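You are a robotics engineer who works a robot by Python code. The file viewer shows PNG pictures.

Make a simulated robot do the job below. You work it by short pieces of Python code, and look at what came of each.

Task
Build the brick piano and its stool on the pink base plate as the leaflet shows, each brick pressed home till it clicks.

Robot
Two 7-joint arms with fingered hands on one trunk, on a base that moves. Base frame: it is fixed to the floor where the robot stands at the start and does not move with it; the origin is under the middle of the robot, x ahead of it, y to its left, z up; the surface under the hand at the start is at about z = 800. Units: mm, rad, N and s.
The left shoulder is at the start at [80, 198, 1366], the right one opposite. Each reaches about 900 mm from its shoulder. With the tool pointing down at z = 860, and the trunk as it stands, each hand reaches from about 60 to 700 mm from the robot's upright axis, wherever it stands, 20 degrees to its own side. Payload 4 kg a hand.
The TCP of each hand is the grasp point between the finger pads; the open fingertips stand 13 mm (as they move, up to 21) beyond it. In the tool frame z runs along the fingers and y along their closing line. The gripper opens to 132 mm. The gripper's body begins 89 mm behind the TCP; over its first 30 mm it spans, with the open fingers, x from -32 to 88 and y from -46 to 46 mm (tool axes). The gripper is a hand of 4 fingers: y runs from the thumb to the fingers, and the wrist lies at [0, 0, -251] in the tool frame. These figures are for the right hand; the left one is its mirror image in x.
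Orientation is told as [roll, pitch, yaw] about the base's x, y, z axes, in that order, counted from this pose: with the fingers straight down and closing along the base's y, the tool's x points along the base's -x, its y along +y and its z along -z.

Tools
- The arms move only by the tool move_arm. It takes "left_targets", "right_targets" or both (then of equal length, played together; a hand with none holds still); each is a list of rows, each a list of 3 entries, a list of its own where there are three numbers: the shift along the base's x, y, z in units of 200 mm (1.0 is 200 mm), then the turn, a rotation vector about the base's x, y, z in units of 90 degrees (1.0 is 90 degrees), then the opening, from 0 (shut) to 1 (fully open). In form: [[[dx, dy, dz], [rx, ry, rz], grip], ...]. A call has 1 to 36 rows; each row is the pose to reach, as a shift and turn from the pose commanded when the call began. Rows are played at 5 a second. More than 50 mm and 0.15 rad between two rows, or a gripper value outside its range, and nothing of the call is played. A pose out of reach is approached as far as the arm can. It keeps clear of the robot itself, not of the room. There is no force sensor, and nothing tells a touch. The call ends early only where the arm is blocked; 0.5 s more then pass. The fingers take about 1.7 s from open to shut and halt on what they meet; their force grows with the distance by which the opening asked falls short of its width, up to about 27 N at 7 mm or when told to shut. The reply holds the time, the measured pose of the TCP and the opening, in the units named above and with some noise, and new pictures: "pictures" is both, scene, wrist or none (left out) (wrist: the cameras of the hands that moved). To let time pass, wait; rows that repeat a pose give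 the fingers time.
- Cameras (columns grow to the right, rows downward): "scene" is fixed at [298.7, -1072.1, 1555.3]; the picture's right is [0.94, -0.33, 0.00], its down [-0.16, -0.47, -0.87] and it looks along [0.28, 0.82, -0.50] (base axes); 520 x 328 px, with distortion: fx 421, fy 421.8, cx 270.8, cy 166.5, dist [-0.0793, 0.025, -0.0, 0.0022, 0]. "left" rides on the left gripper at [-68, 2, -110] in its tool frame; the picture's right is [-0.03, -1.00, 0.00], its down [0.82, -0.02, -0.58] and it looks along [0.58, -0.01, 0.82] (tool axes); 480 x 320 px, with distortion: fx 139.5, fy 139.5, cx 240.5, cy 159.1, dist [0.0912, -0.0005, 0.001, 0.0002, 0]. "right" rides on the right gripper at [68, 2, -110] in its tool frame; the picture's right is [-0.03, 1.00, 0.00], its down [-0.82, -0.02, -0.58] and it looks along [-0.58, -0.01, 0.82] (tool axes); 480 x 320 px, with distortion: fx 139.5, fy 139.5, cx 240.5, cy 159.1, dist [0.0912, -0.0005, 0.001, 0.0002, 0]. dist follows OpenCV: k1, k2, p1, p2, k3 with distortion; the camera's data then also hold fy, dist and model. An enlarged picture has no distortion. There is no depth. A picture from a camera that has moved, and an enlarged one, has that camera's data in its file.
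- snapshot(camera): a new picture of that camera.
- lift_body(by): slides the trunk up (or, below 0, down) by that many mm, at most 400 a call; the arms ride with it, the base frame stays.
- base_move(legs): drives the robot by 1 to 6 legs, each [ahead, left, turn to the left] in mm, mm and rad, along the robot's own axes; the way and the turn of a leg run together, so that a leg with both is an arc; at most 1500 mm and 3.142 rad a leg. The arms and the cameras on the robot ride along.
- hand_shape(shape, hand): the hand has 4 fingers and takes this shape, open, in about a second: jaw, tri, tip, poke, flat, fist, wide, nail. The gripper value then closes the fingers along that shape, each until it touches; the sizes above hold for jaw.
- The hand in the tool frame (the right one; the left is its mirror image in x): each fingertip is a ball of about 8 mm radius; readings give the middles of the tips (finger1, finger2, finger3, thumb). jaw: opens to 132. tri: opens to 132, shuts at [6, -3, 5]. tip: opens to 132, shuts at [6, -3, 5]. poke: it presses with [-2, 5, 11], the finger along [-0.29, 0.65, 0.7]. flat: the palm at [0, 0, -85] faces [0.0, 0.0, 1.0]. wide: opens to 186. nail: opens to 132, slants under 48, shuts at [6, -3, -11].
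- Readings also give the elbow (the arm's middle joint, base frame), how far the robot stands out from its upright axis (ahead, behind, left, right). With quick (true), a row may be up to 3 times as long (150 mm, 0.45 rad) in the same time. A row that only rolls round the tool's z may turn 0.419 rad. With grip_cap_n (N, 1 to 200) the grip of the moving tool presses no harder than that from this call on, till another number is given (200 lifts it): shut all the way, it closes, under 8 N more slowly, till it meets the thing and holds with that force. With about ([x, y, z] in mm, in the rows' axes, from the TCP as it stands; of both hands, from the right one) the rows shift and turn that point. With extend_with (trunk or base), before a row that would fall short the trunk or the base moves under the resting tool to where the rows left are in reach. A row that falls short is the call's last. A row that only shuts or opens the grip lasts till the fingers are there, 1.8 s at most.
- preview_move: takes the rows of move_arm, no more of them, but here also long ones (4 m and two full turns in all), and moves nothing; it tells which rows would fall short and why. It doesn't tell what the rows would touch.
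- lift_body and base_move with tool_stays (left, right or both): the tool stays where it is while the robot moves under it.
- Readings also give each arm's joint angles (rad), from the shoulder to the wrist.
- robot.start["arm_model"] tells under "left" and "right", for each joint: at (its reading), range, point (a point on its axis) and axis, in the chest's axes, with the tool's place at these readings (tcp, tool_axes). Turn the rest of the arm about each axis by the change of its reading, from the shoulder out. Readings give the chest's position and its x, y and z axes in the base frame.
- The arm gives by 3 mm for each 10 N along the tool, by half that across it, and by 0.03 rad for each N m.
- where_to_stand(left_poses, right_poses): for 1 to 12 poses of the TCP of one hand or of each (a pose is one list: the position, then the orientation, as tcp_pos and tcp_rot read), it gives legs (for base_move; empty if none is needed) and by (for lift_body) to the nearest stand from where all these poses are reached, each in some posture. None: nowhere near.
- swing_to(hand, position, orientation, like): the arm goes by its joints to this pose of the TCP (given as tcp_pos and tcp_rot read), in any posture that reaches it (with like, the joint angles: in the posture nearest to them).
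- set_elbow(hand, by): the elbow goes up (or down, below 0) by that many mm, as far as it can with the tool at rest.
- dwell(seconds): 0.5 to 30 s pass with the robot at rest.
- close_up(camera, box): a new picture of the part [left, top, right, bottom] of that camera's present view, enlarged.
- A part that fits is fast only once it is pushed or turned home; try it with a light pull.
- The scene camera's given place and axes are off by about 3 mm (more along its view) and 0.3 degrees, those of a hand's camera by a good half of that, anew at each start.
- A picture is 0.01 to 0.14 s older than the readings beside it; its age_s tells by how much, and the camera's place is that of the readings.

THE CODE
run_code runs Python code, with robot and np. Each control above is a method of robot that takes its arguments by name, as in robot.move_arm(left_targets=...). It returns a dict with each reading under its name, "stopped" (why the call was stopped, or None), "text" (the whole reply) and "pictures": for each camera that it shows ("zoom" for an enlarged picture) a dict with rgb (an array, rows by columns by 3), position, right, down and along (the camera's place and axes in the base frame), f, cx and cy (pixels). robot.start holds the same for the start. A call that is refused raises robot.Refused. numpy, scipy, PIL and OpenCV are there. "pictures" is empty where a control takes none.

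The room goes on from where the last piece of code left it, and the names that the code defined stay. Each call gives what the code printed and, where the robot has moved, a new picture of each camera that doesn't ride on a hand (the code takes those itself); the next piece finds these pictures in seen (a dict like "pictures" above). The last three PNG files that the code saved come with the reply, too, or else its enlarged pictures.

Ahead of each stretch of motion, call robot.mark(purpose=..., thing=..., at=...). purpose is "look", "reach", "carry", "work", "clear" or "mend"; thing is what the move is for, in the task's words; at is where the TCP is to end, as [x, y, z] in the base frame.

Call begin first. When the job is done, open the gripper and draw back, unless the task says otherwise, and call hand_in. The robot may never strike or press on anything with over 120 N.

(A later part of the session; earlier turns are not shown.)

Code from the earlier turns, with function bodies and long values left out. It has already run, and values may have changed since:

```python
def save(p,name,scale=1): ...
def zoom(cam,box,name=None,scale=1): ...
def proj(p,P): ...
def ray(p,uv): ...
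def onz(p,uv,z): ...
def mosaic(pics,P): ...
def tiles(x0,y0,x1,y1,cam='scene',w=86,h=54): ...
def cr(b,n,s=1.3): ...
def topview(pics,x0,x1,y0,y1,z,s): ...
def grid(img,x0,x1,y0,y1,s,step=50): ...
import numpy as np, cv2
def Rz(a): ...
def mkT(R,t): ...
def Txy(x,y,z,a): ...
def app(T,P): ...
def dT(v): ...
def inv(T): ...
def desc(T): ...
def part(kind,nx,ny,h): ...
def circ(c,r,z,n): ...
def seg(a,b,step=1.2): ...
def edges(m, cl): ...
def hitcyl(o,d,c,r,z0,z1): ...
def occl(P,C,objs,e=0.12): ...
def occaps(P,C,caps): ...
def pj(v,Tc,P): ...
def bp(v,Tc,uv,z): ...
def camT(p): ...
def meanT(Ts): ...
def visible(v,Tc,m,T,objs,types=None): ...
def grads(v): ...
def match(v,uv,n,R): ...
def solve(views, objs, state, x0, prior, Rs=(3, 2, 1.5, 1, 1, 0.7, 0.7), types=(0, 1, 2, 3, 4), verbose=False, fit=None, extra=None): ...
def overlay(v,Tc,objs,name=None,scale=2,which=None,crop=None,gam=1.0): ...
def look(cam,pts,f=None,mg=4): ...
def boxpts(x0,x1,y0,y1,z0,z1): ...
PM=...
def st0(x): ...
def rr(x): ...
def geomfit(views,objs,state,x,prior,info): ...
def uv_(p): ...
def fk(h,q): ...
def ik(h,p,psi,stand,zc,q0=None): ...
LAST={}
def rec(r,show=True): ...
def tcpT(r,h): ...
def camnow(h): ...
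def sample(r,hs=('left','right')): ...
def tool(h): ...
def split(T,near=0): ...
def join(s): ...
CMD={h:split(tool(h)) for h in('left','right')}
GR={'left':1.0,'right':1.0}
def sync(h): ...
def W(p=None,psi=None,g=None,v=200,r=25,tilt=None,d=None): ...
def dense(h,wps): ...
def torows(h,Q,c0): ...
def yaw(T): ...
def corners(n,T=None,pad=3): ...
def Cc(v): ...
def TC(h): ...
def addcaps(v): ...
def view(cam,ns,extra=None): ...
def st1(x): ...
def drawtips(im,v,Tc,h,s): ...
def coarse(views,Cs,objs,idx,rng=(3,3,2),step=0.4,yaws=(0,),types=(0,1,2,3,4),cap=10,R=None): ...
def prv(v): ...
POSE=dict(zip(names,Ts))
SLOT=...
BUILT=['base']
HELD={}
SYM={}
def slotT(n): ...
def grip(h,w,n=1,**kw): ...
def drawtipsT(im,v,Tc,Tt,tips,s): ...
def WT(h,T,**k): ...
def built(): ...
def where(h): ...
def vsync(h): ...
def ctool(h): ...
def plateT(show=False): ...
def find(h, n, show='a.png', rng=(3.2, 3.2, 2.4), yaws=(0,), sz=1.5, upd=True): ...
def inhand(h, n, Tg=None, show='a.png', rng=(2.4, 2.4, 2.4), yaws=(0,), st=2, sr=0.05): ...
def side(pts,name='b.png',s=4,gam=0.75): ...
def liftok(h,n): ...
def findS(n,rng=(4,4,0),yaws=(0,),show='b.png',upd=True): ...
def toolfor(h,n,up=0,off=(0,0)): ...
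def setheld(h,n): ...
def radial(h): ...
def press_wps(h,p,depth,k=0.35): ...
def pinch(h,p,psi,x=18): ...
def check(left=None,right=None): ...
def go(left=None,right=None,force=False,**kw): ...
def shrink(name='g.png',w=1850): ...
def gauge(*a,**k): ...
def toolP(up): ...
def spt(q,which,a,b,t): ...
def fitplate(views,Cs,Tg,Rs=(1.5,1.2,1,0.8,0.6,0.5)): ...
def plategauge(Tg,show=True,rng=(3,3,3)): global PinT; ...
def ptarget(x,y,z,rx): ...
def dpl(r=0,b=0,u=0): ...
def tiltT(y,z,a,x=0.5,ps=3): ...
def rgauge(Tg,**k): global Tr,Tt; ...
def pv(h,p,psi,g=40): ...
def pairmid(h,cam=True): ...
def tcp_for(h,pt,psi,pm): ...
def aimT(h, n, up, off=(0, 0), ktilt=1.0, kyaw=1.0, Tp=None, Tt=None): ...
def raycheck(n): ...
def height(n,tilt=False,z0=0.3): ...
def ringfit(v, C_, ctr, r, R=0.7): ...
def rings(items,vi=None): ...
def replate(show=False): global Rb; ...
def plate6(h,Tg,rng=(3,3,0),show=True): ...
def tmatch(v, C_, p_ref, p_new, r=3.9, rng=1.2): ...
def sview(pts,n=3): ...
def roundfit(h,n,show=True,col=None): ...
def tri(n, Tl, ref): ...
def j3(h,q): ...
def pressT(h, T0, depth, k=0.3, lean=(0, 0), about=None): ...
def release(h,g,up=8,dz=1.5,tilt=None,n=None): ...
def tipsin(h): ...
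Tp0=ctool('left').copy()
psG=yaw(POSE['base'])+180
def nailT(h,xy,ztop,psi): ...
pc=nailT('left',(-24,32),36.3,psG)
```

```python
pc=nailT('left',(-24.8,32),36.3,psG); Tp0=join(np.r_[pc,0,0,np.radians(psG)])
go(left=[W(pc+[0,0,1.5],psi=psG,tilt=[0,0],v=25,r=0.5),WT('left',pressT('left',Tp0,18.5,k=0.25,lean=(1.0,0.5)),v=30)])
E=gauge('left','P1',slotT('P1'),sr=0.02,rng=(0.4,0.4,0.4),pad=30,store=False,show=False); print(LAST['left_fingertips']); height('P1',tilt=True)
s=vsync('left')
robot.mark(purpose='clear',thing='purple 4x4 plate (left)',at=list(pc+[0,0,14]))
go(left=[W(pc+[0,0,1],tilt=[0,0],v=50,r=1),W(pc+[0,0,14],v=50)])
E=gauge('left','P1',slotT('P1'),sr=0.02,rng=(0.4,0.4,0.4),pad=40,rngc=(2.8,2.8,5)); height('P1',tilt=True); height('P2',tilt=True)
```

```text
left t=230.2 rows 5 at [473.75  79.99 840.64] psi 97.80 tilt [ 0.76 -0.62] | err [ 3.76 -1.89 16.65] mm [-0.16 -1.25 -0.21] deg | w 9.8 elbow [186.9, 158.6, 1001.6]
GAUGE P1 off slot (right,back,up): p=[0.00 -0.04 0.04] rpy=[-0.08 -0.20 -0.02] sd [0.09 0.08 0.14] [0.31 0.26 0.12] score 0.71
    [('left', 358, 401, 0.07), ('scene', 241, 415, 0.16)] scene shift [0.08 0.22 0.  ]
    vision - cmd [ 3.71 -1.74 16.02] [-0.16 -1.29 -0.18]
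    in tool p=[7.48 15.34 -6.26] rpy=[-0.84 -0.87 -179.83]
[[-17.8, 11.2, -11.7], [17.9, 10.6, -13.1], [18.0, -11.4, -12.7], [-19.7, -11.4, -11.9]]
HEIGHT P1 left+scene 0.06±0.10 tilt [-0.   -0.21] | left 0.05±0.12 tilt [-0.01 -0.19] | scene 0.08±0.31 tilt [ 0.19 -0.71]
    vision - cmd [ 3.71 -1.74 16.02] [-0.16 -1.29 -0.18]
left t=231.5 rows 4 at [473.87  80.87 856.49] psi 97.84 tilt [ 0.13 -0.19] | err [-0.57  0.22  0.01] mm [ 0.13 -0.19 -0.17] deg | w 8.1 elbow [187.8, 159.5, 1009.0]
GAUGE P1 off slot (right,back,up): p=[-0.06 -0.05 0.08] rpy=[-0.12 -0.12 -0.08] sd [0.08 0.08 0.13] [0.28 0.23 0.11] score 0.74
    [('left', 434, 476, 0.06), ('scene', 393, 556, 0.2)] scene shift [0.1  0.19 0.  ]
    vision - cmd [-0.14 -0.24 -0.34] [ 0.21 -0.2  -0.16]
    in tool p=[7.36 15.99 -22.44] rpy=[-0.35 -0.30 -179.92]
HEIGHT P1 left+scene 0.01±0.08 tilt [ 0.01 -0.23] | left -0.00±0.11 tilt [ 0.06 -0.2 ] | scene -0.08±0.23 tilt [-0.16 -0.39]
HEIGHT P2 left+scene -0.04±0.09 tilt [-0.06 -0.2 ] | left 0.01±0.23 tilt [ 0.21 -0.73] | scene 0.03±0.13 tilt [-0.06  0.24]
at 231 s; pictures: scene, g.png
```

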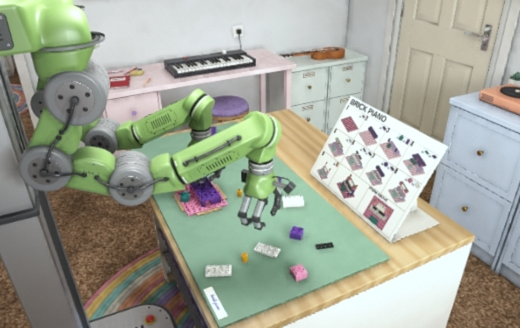

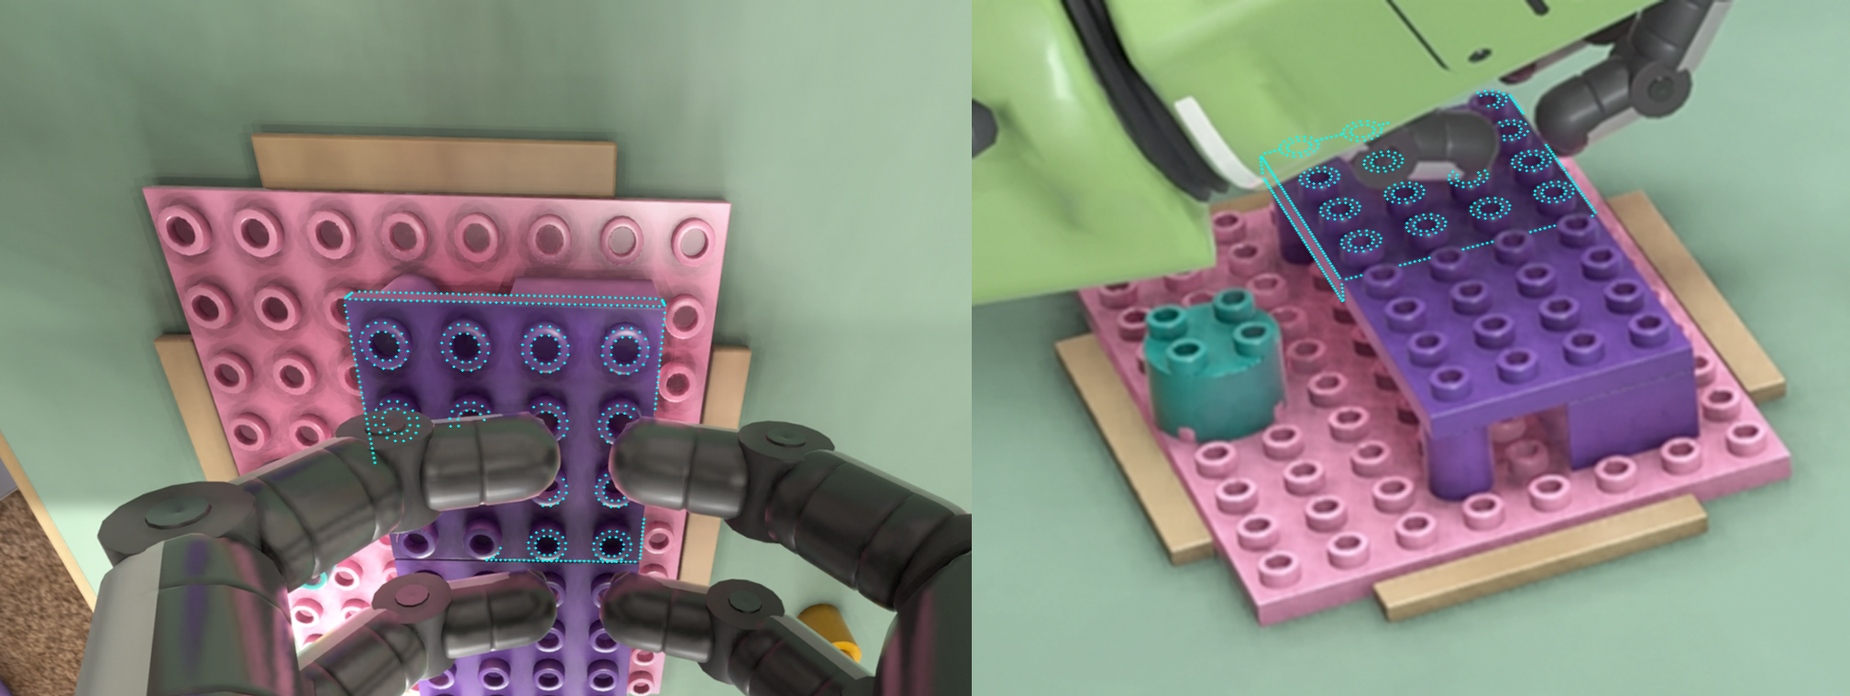

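```python
replate()
def uvec(ps): return np.array([np.cos(np.radians(ps)),np.sin(np.radians(ps)),0])
psS=yaw(POSE['seat'])%180; hS=POSE['seat'][:3,3]+[0,0,19]-8*uvec(psS); print(psS,hS)
robot.mark(purpose='reach',thing='teal 2x4 seat plate',at=list(hS))
LW=[W(CMD['left'][:3]+[22,50,10],v=180,r=30,g=14),W(hS+[-8,-16,20],psi=psS,g=26,v=240,r=15),W(hS,v=70)]
r=go(left=LW)
TS=find('left','seat',show='a.png',yaws=(-1,0,1)); print(LAST['left_fingertips'],LAST['left_width'])
```

```text
plate moved [-0.02 -0.1 ] deg 0.00 score 0.82 vs home p=[-1.01 -0.14 0.00] rpy=[0.00 0.00 -0.16]
162.1705196380648 [636.21481541 366.07384246 826.98522276]
left t=234.7 rows 13 at [635.65 366.91 826.91] psi 162.27 tilt [ 0.07 -0.29] | err [-0.56  0.84 -0.07] mm [-0.14 -0.09  0.1 ] deg | w 24.6 elbow [342.6, 255.1, 1047.3]
 view 0 obj 0 n 387 / 396 med 0.48 px (0.08 mm)
found seat p=[629.13 368.07 808.45] rpy=[0.00 0.00 -18.15] vs map [ 0.53 -0.45  0.47] cmd-rep [ 0.56 -0.84  0.07] sd [0.1  0.05 0.21 0.  ] score 0.88
[[-18.3, 20.7, -11.2], [18.3, 21.4, -9.8], [18.2, -21.6, -11.6], [-18.4, -19.8, -10.0]] 24.6
at 235 s; pictures: scene, a.png
```

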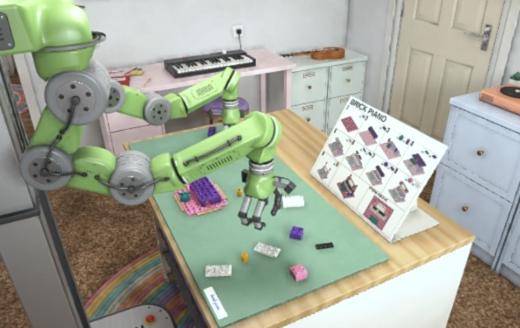

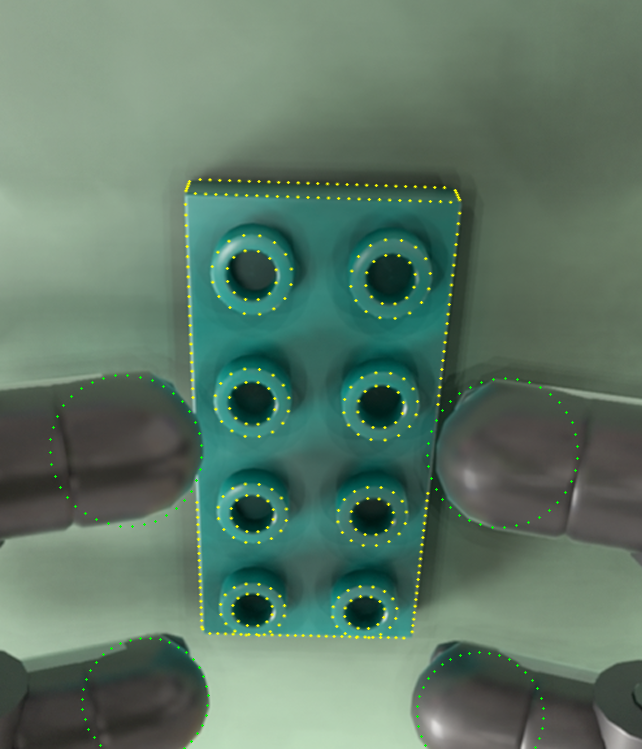

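```python
def studgrip_down(h,n,T_,ps,shift,g=25,zt=5.2):
    sg=1 if h=='left' else -1
    p=T_[:3,3]+[0,0,PM[n]['h']-6.4+zt]-sg*shift*uvec(ps)-0.4*radial(h)
    go(**{h:[W(p+[0,0,5],psi=ps,tilt=[0,0],v=35,r=1),W(p,v=20)]})
    T=inhand(h,n,T_@Txy(0,0,-0.5,0),rng=(2,2,2.4),show='b.png'); tipsin(h)
psS=yaw(TS)%180
studgrip_down('left','seat',TS,psS,8)
```

```text
left t=235.7 rows 3 at [638.36 366.75 812.32] psi 161.73 tilt [ 0.21 -0.34] | err [ 2.    1.31 -1.33] mm [ 0.21 -0.34 -0.12] deg | w 24.6 elbow [347.2, 252.4, 1040.4]
 view 0 obj 0 n 368 / 372 med 0.50 px (0.08 mm)
held seat in tool p=[8.00 -0.08 -5.45] rpy=[0.24 -0.09 -179.78] sd [0.14 0.08 0.22] [0.48 0.28 0.12] score 0.88
tips in part [[-10.4, -20.7, 16.7], [26.2, -21.5, 15.3], [26.3, 21.5, 16.9], [-10.3, 19.8, 15.4]]
at 236 s; pictures: scene, b.png
```

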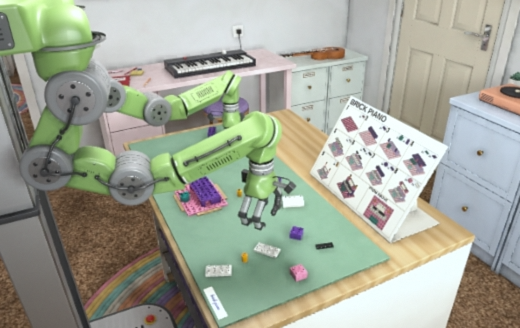

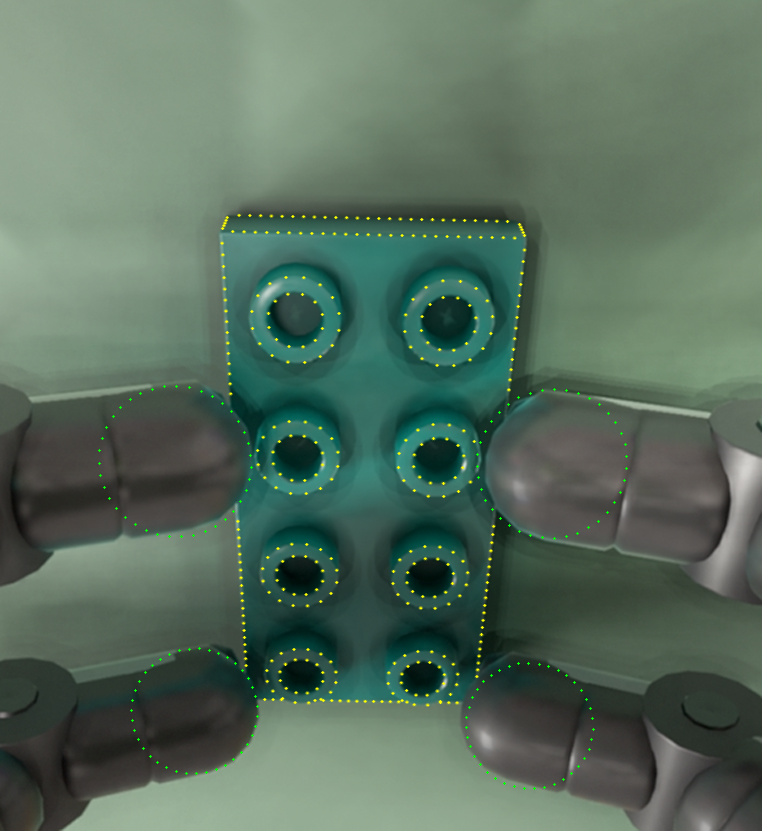

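```python
import inspect
print(CMD, GR)
robot.mark(purpose='reach',thing='teal 2x4 plate (stool seat)',at=[float(x) for x in CMD['left'][:3]])
go(left=[W(d=[0,0,-0.4],v=10)])
r=grip('left',0,grip_cap_n=5)
T=inhand('left','seat',tool('left')@HELD['left'][1],rng=(2,2,1.2),show='b.png'); tipsin('left')
```

```text
{'left': array([636.36120532, 365.43815969, 813.65499563,   0.        ,   0.        ,   2.82489762]), 'right': array([ 560.       , -240.       ,  900.       ,    0.       ,    0.       ,    2.3387412])} {'left': np.float64(0.19696969696969696), 'right': np.float64(0.3333333333333333)}
left t=236.1 rows 1 at [635.79 365.8  813.53] psi 161.73 tilt [ 0.24 -0.36] | err [-0.57  0.37  0.28] mm [ 0.24 -0.36 -0.13] deg | w 24.6 elbow [346.3, 256.0, 1044.2]
left t=237.0 width 21.3 tips [[-17.6, 17.2, -12.2], [18.3, 20.2, -9.9], [18.4, -18.5, -11.2], [-17.7, -17.6, -11.1]] off [-0.47  0.17  0.75]
 view 0 obj 0 n 328 / 335 med 0.47 px (0.07 mm)
held seat in tool p=[7.78 -0.85 -5.43] rpy=[0.23 -0.02 -179.88] sd [0.15 0.09 0.23] [0.52 0.3  0.13] score 0.87
tips in part [[-9.9, -18.0, 17.7], [26.0, -21.0, 15.4], [26.2, 17.7, 16.6], [-9.9, 16.8, 16.5]]
at 237 s; pictures: scene, b.png
```

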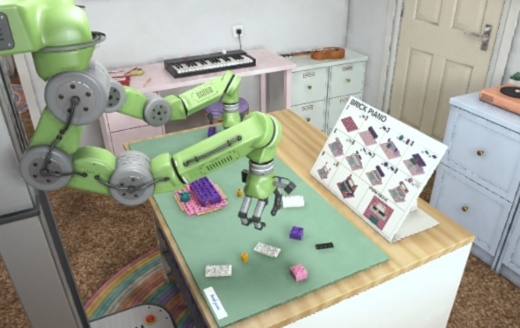

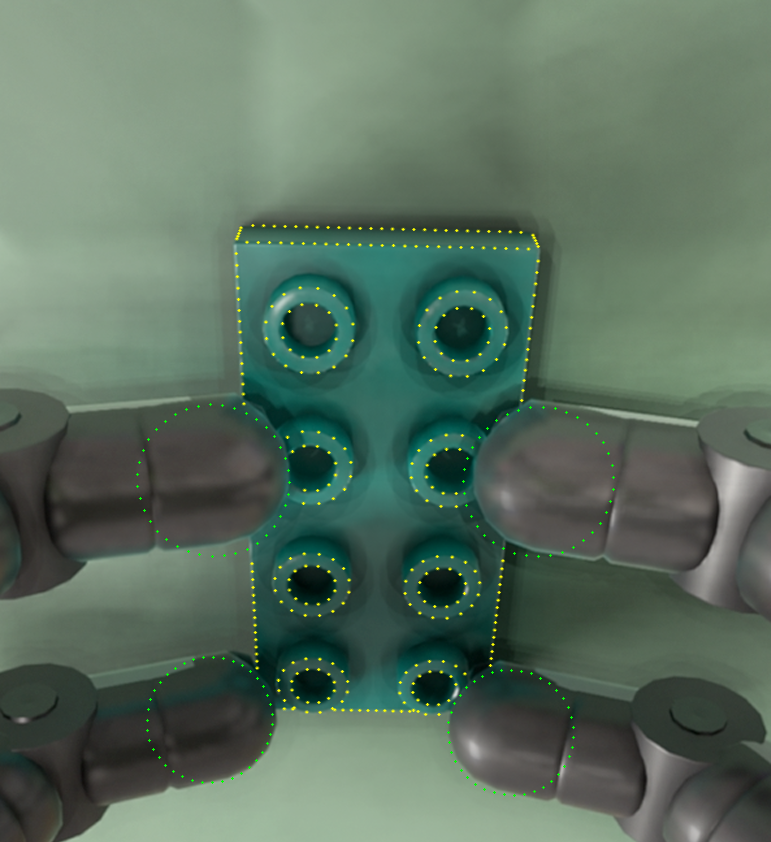

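```python
SYM['seat']=0
print(desc(toolfor('left','seat',8)))
robot.mark(purpose='carry',thing='teal 2x4 plate (stool seat)',at=[float(x) for x in toolfor('left','seat',0)[:3,3]])
go(left=[W(d=[0,0,18],v=40)])
T=inhand('left','seat',tool('left')@HELD['left'][1],rng=(2,2,2.4),show='b.png'); tipsin('left')
```

```text
p=[398.90 37.02 847.02] rpy=[179.77 0.02 -82.11]
left t=238.0 rows 3 at [635.98 367.56 830.76] psi 161.67 tilt [ 0.25 -0.47] | err [-0.38  2.12 -0.5 ] mm [ 0.25 -0.47 -0.18] deg | w 20.2 elbow [345.9, 254.7, 1045.6]
 view 0 obj 0 n 325 / 326 med 0.43 px (0.07 mm)
held seat in tool p=[7.65 -0.50 -6.08] rpy=[-0.36 -0.92 179.38] sd [0.14 0.09 0.22] [0.55 0.3  0.14] score 0.75
tips in part [[-9.9, -17.4, 16.5], [25.7, -18.2, 16.0], [26.1, 18.2, 17.0], [-10.0, 16.9, 17.4]]
at 238 s; pictures: scene, b.png
```

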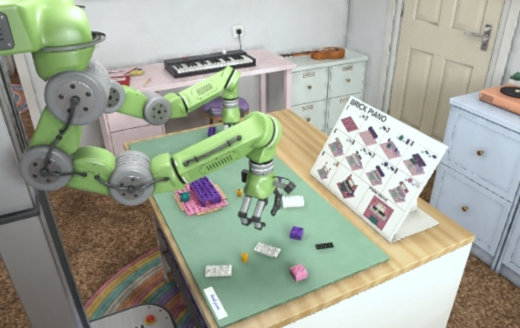

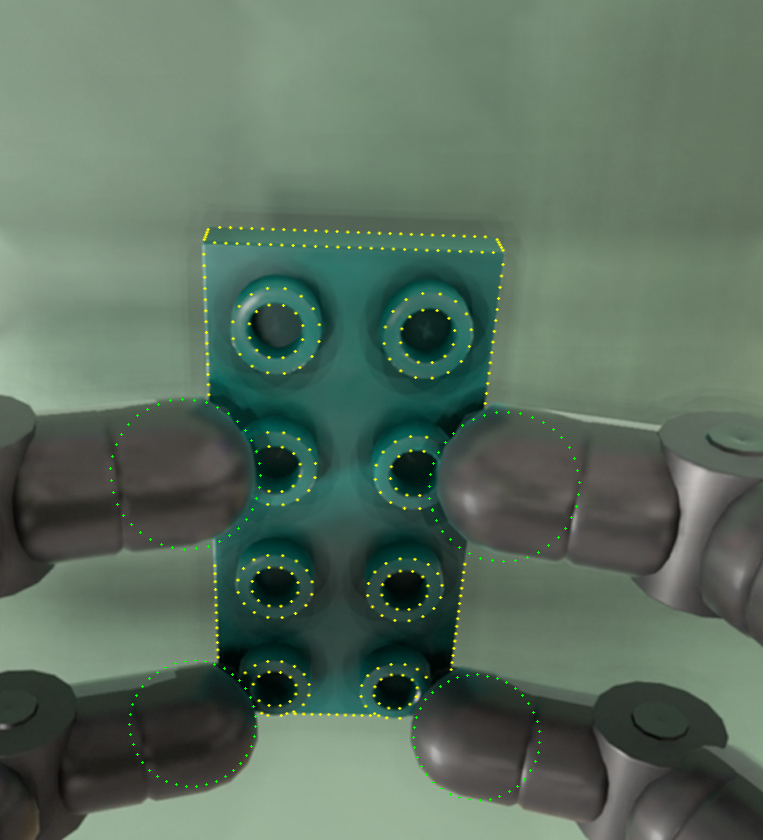

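```python
Tt=toolfor('left','seat',8.5); p=Tt[:3,3]
wp=[W(d=[-15,-25,35],v=120,r=25),W(p+[12,20,28],psi=98,v=220,r=20),WT('left',Tt,v=60)]
print(check(left=wp))
go(left=wp)
E=gauge('left','seat')
```

```text
(True, 'every row is in reach\nleft fingertips at the last pose, as now bent (base frame): [[379.0, 53.0, 859.0], [383.0, 17.0, 859.0], [419.0, 22.0, 859.0], [413.0, 58.0, 860.0]]')
left t=241.0 rows 14 at [400.23  38.9  847.3 ] psi 98.50 tilt [ 0.85 -0.39] | err [ 0.94  1.8  -0.74] mm [-0.11 -0.16 -0.13] deg | w 19.4 elbow [137.9, 173.4, 999.3]
GAUGE seat off slot (right,back,up): p=[-1.60 0.02 7.57] rpy=[0.11 1.12 -0.28] sd [0.12 0.1  0.18] [0.53 0.3  0.14] score 0.86
    [('left', 316, 332, 0.06), ('scene', 171, 262, 0.36)] scene shift [ 0.1   0.07 -0.  ]
    vision - cmd [-0.18  1.52 -0.71] [-0.09 -0.23 -0.16]
    in tool p=[7.73 -0.43 -6.28] rpy=[-0.46 0.32 179.25]
at 241 s; pictures: scene, g.png
```

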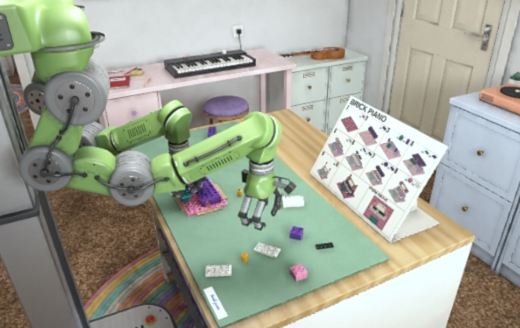

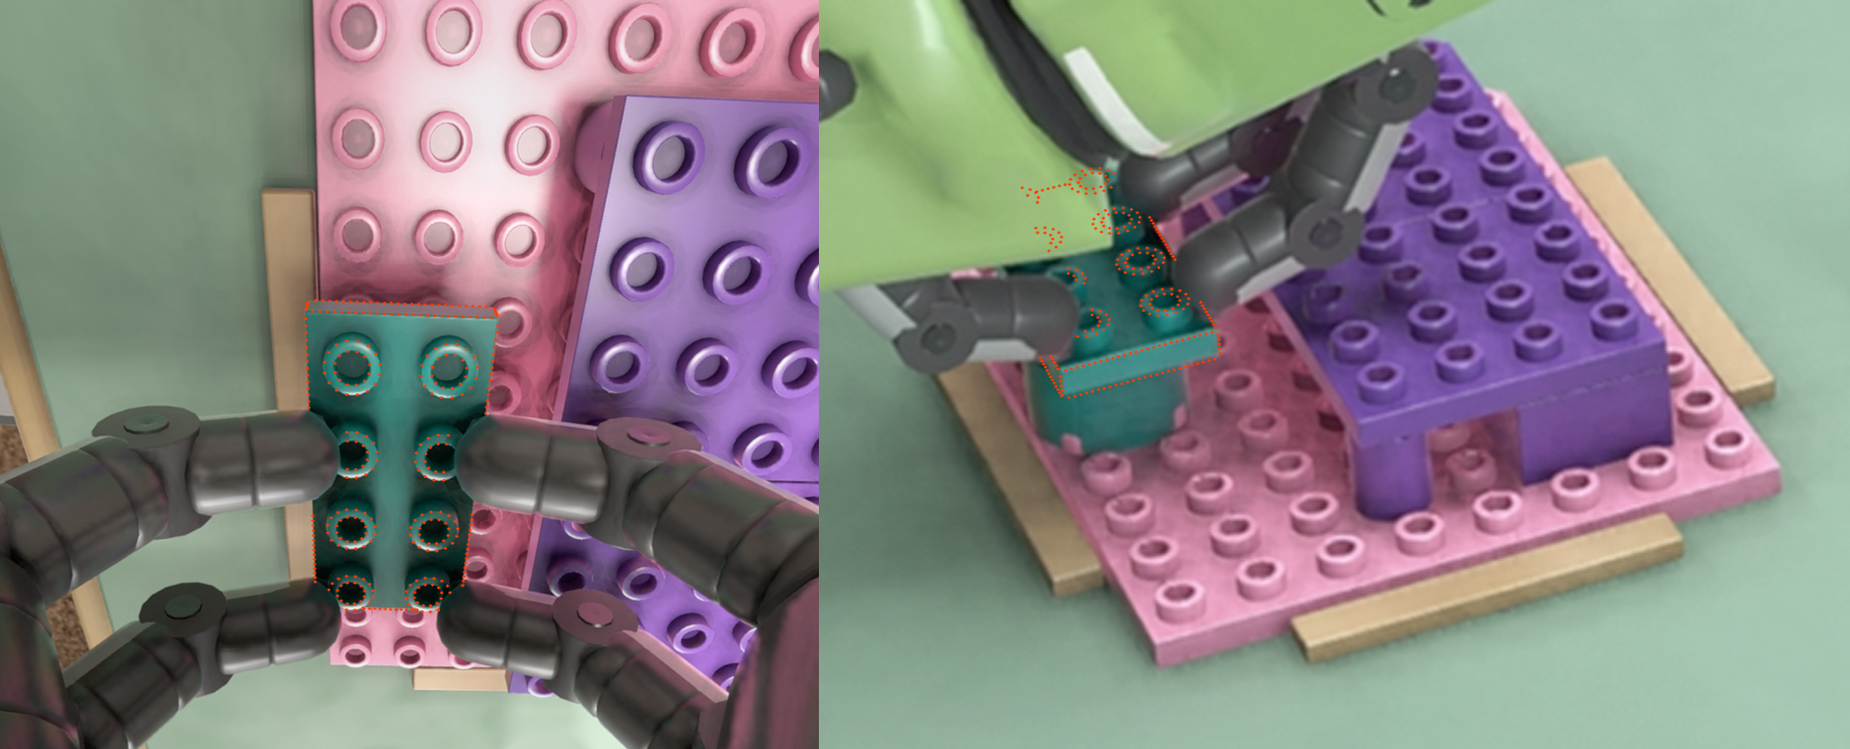

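```python
Tt=aimT('left','seat',5.0,ktilt=0.7)
go(left=[WT('left',Tt,v=20)])
E=gauge('left','seat')
```

```text
left t=241.5 rows 1 at [399.34  38.12 845.01] psi 98.99 tilt [ 0.34 -0.04] | err [-0.02  1.    0.15] mm [0.26 0.45 0.23] deg | w 19.4 elbow [140.9, 172.0, 998.8]
GAUGE seat off slot (right,back,up): p=[0.37 -0.47 4.70] rpy=[-0.18 0.81 0.22] sd [0.12 0.1  0.18] [0.53 0.3  0.14] score 0.87
    [('left', 320, 331, 0.06), ('scene', 170, 269, 0.36)] scene shift [0.11 0.04 0.  ]
    vision - cmd [-0.32 -0.53 -0.44] [0.32 0.3  0.26]
    in tool p=[7.80 -0.42 -6.18] rpy=[-0.42 0.43 179.22]
at 242 s; pictures: scene, g.png
```

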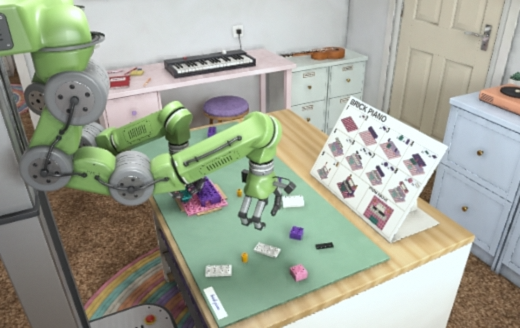

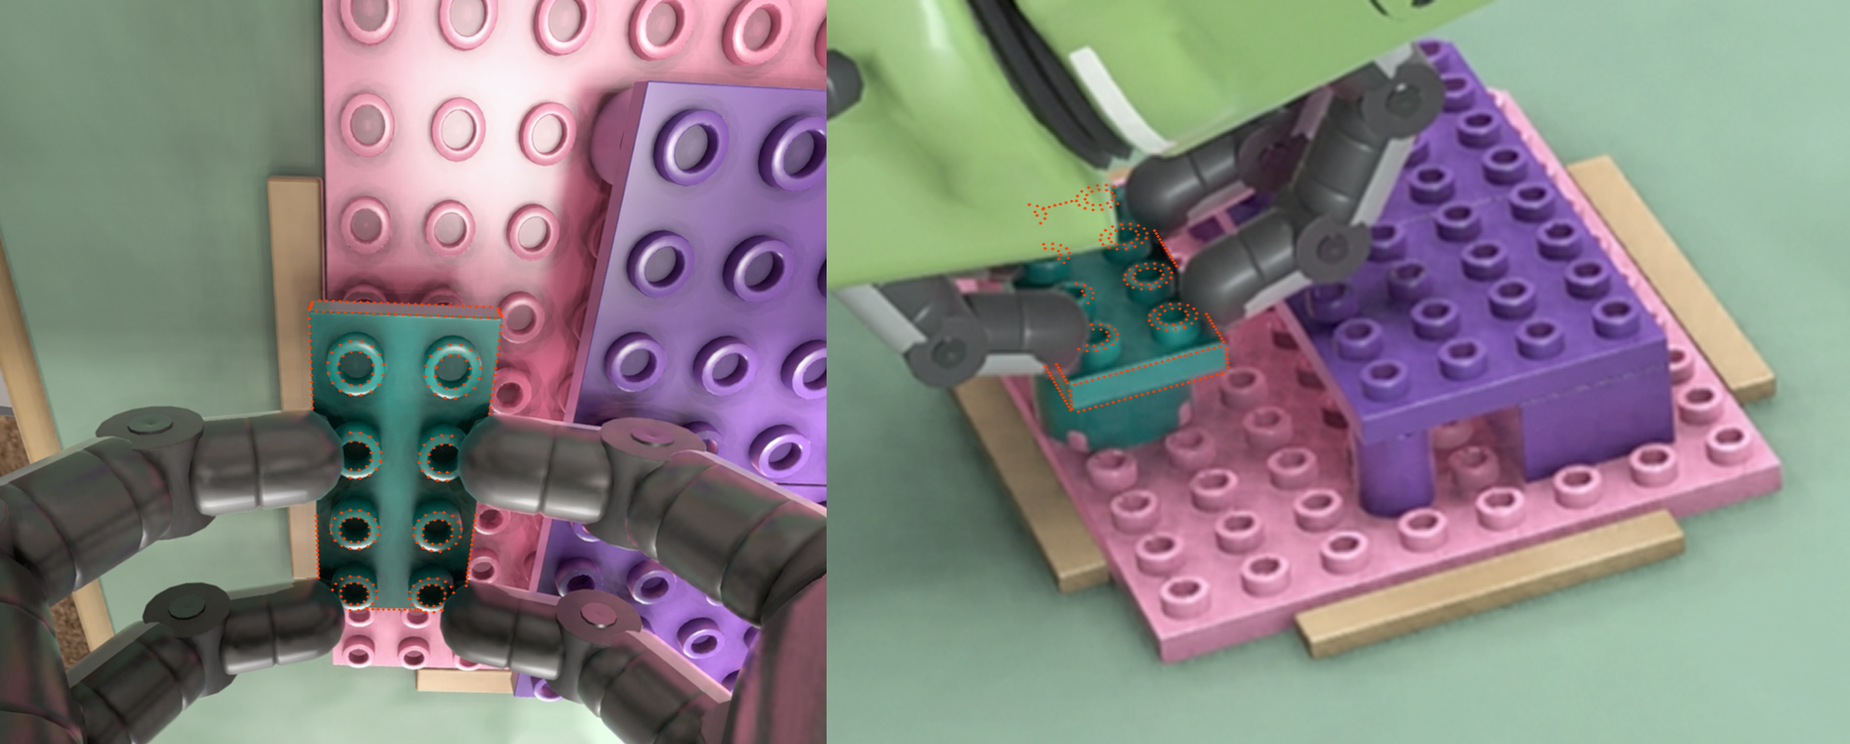

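```python
Tt=aimT('left','seat',2.3,off=(0.1,-0.1),ktilt=0.7)
go(left=[WT('left',Tt,v=15)])
E=gauge('left','seat',store=False)
```

```text
left t=242.0 rows 1 at [400.55  36.41 843.59] psi 98.60 tilt [-0.35 -0.34] | err [ 1.24 -0.56  1.5 ] mm [-0.21  0.05 -0.19] deg | w 19.4 elbow [138.0, 174.1, 995.8]
GAUGE seat off slot (right,back,up): p=[0.19 -0.02 3.47] rpy=[-0.10 0.21 -0.19] sd [0.12 0.1  0.18] [0.52 0.3  0.14] score 0.86
    [('left', 319, 328, 0.06), ('scene', 168, 257, 0.36)] scene shift [0.31 0.25 0.  ]
    vision - cmd [ 0.09 -0.02  1.22] [-0.13 -0.12 -0.28]
    in tool p=[7.76 -0.37 -6.21] rpy=[-0.57 0.55 179.31]
at 242 s; pictures: scene, g.png
```

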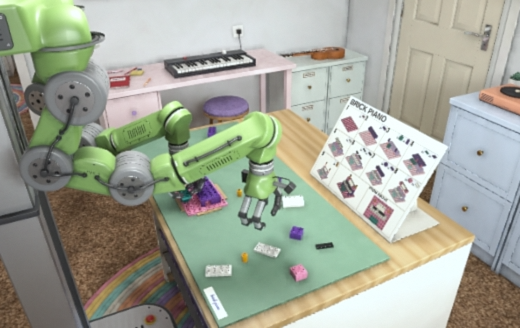

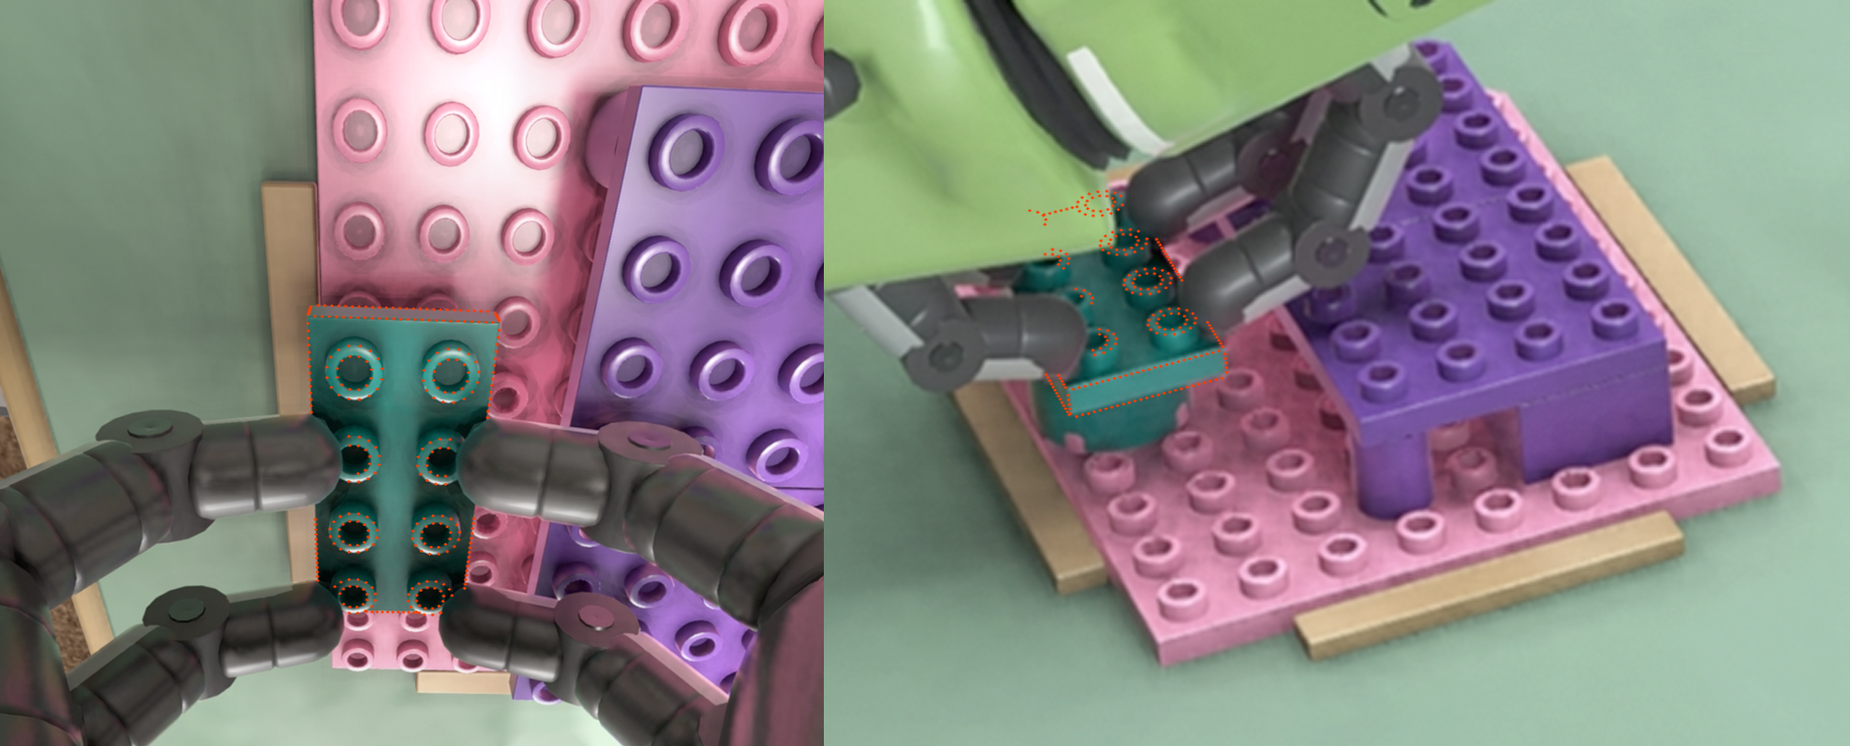

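```python
T0=ctool('left')
robot.mark(purpose='work',thing='teal 2x4 plate (stool seat)',at=[float(x) for x in toolfor('left','seat',0)[:3,3]])
go(left=[WT('left',pressT('left',T0,13.5,k=0.28,lean=(-1.5,0)),v=22)])
E=gauge('left','seat',Tg=slotT('seat')@Txy(0,0,0.8,0),rng=(1.2,1.2,2),store=False); tipsin('left')
```

```text
left t=243.0 rows 4 at [399.51  36.85 837.91] psi 98.53 tilt [-1.91 -0.9 ] | err [ 3.56 -1.85  9.32] mm [-0.29 -0.3  -0.27] deg | w 20.6 elbow [130.9, 177.5, 989.8]
GAUGE seat off slot (right,back,up): p=[0.06 -0.13 0.05] rpy=[-0.01 0.47 -0.01] sd [0.11 0.09 0.15] [0.49 0.27 0.13] score 0.86
    [('left', 319, 325, 0.07), ('scene', 196, 258, 0.25)] scene shift [ 0.78  0.07 -0.  ]
    vision - cmd [ 3.27 -1.8  10.1 ] [-0.12 -0.43 -0.07]
    in tool p=[8.03 -0.45 -4.79] rpy=[-0.78 2.35 179.26]
tips in part [[-10.8, -17.5, 16.1], [25.7, -17.9, 16.8], [25.5, 18.2, 17.3], [-11.0, 17.5, 16.0]]
at 243 s; pictures: scene, g.png
```

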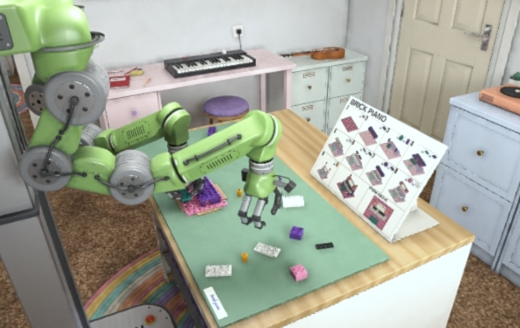

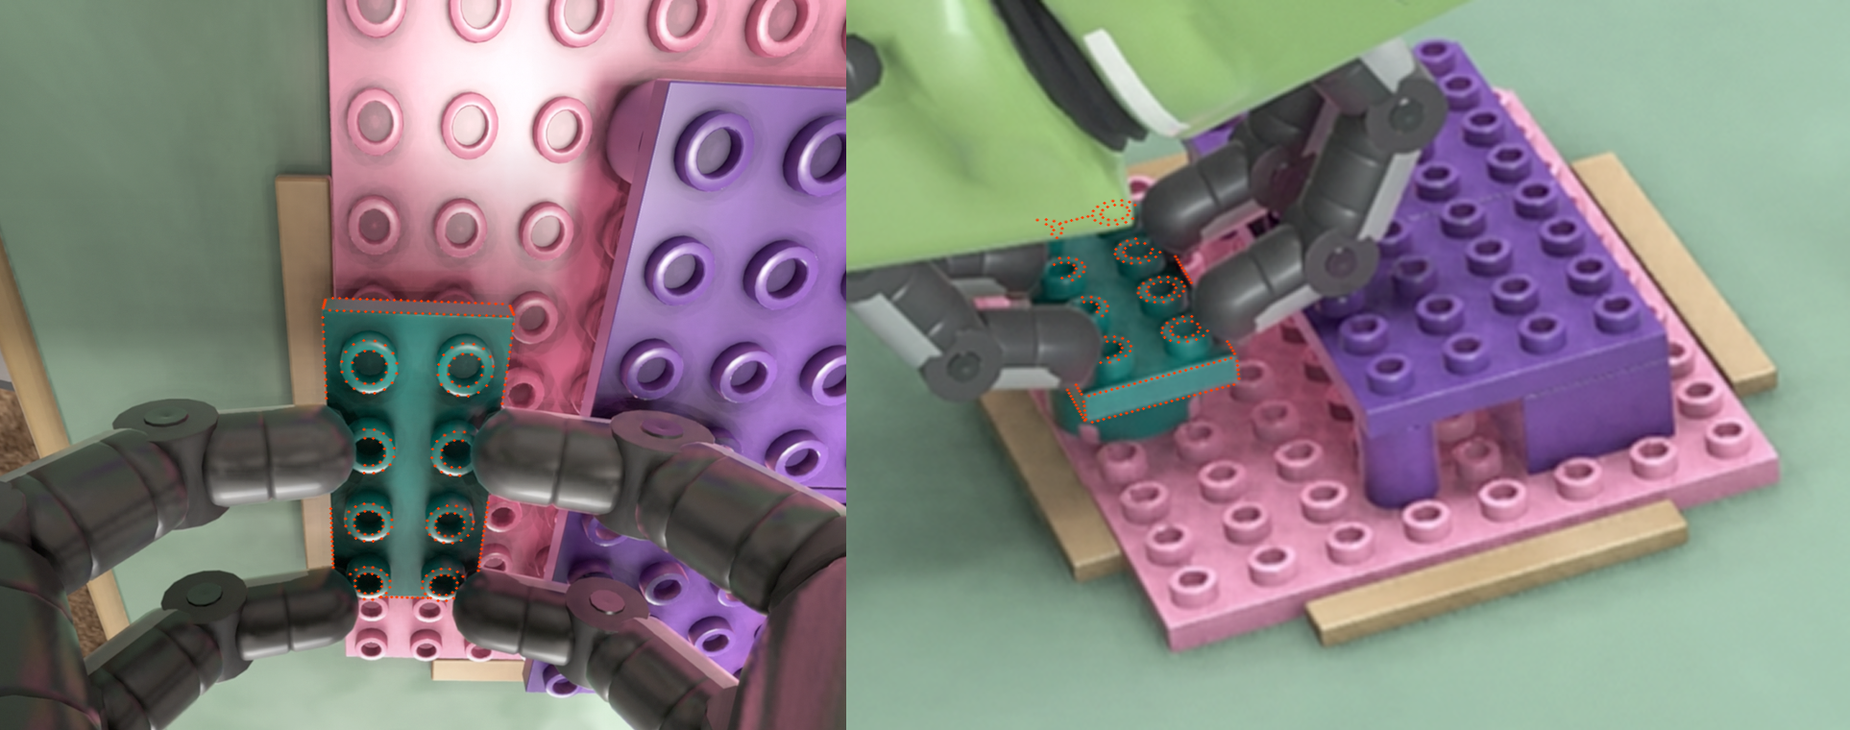

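```python
robot.mark(purpose='clear',thing='teal 2x4 plate (stool seat)',at=[float(x) for x in tool('left')[:3,3]+[0,0,12]])
release('left',28,up=10,dz=1.2)
HELD['left']=None
replate()
E=gauge('left','seat',Tg=slotT('seat'),rng=(1.2,1.2,1.6),store=False)
BUILT.append('seat')
for h,n,pss in (('left','t2',(189,9)),('right','W1',(136,)),('right','W2',(165,-15))):
    for ps in pss: print(h,n,ps,pv(h,POSE[n][:3,3]+[0,0,6],ps))
```

```text
vision - cmd [ 3.27 -1.8  10.1 ] [-0.12 -0.43 -0.07]
left t=243.6 rows 2 at [400.59  37.95 841.65] psi 98.62 tilt [-1.87 -0.83] | err [1.37 1.04 1.76] mm [-0.12  0.19 -0.18] deg | w 20.0 elbow [134.2, 174.4, 992.8]
[[-17.8, 21.7, -10.5], [17.5, 22.2, -10.7], [17.7, -21.9, -9.6], [-18.3, -21.3, -12.0]]
left t=245.8 rows 2 at [399.86  37.28 850.55] psi 98.56 tilt [-1.96 -0.85] | err [0.64 0.37 0.67] mm [-0.21  0.17 -0.24] deg | w 27.4 elbow [134.0, 174.8, 999.4]
plate moved [ 0.93 -0.54] deg 0.12 score 0.80 vs home p=[-0.34 0.70 0.00] rpy=[0.00 0.00 -0.04]
GAUGE seat off slot (right,back,up): p=[0.07 -0.10 0.09] rpy=[-0.22 0.06 0.04] sd [0.11 0.08 0.15] [0.45 0.27 0.12] score 0.88
    [('left', 403, 408, 0.06), ('scene', 285, 365, 0.19)] scene shift [-0.02 -0.07 -0.  ]
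    vision - cmd [ 0.7  -0.06  1.34] [-0.18 -0.01 -0.19]
    in tool p=[7.87 -0.45 -17.29] rpy=[-0.97 2.12 179.56]
left t2 189 every row is in reach
left fingertips at the last pose, as now bent (base frame): [[693.0, 194.0, 825.0], [729.0, 199.0, 826.0], [722.0, 243.0, 826.0], [686.0, 237.0, 826.0]]
left t2 9 every row is in reach
left fingertips at the last pose, as now bent (base frame): [[722.0, 243.0, 825.0], [687.0, 238.0, 826.0], [693.0, 194.0, 826.0], [729.0, 200.0, 826.0]]
right W1 136 every row is in reach
right fingertips at the last pose, as now bent (base frame): [[560.0, -292.0, 824.0], [534.0, -267.0, 825.0], [575.0, -224.0, 826.0], [602.0, -249.0, 824.0]]
right W2 165 every row is in reach
right fingertips at the last pose, as now bent (base frame): [[437.0, -325.0, 824.0], [403.0, -316.0, 825.0], [418.0, -259.0, 826.0], [454.0, -268.0, 824.0]]
right W2 -15 every row is in reach
right fingertips at the last pose, as now bent (base frame): [[418.0, -258.0, 824.0], [453.0, -267.0, 825.0], [437.0, -324.0, 826.0], [401.0, -316.0, 824.0]]
at 246 s; pictures: scene, g.png
```

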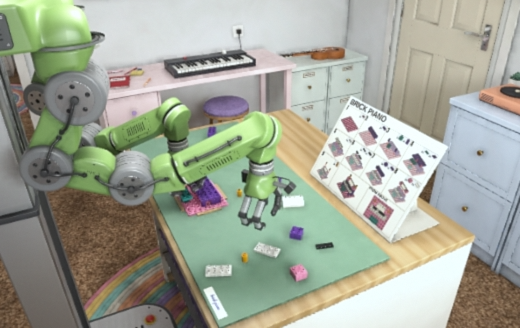

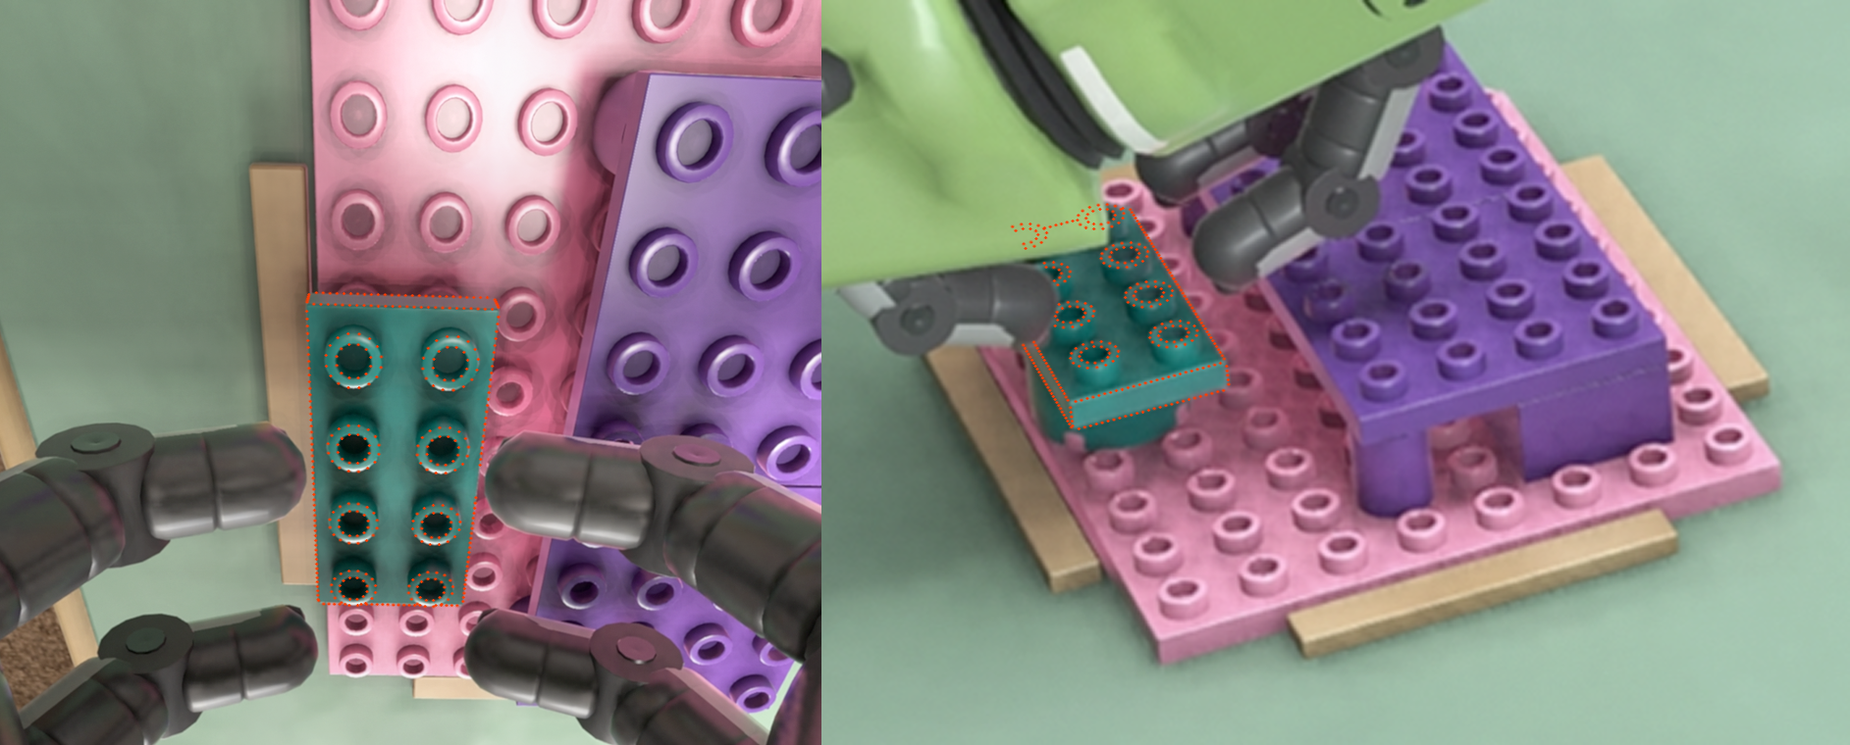

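```python
SLOT['W1'],SLOT['W2']=SLOT['W2'],SLOT['W1']; print(SLOT['W1'],SLOT['W2'])
T_=findS('W1',show=None)
ps=yaw(T_)+180; p=T_[:3,3]+8*uvec(ps)
robot.mark(purpose='reach',thing='white 2x4 plate',at=[float(x) for x in p+[0,0,5]])
go(left=[W(d=[5,10,35],tilt=[0,0],v=100,r=20),W([660,300,890],psi=170,g=20,v=220)],right=[W(p+[0,0,45],psi=ps,g=26,v=60,r=10),W(p+[0,0,20],v=40)])
TW=find('right','W1')
```

```text
(32, 0, 32) (-32, 0, 32)
 view 0 obj 0 n 432 / 453 med 0.26 px (0.12 mm)
scene W1 p=[567.90 -258.07 807.99] rpy=[0.00 0.00 -44.22] moved [0.07 0.17] score 0.93
left t=248.9 rows 13 at [659.25 299.44 891.8 ] psi 169.71 tilt [-0.05 -0.25] | err [-0.75 -0.56  1.8 ] mm [-0.05 -0.25 -0.29] deg | w 20.8 elbow [365.6, 230.0, 1060.8]
right t=248.9 rows 13 at [ 562.36 -250.3   827.63] psi 135.82 tilt [0.32 0.19] | err [ 0.19  2.19 -0.35] mm [0.32 0.19 0.04] deg | w 25.4 elbow [256.3, -224.2, 1034.5]
 view 0 obj 0 n 398 / 407 med 0.30 px (0.05 mm)
found W1 p=[565.88 -257.30 809.26] rpy=[0.00 0.00 -44.34] vs map [-2.02  0.77  1.27] cmd-rep [-0.19 -2.19  0.35] sd [0.07 0.07 0.2  0.  ] score 0.88
at 249 s; pictures: scene, a.png
```

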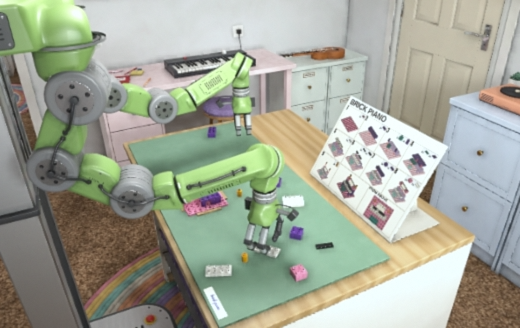

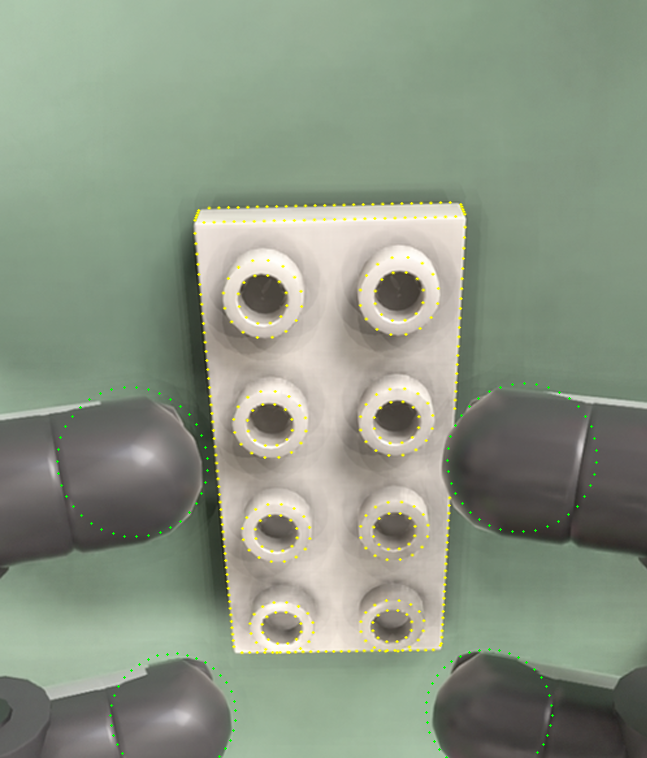

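```python
ps=yaw(TW)+180
studgrip_down('right','W1',TW,ps,8,zt=5.0)
```

```text
right t=250.1 rows 3 at [ 561.38 -250.71  813.87] psi 135.81 tilt [0.37 0.18] | err [ 1.62  0.96 -0.39] mm [0.37 0.18 0.15] deg | w 25.4 elbow [254.5, -221.0, 1032.1]
 view 0 obj 0 n 360 / 375 med 0.32 px (0.05 mm)
held W1 in tool p=[-8.15 0.06 -5.23] rpy=[-0.07 0.01 179.87] sd [0.12 0.08 0.2 ] [0.48 0.26 0.12] score 0.88
tips in part [[9.8, -21.3, 15.4], [-25.9, -20.2, 16.3], [-25.8, 20.5, 16.2], [10.7, 20.9, 16.6]]
at 250 s; pictures: scene, b.png
```

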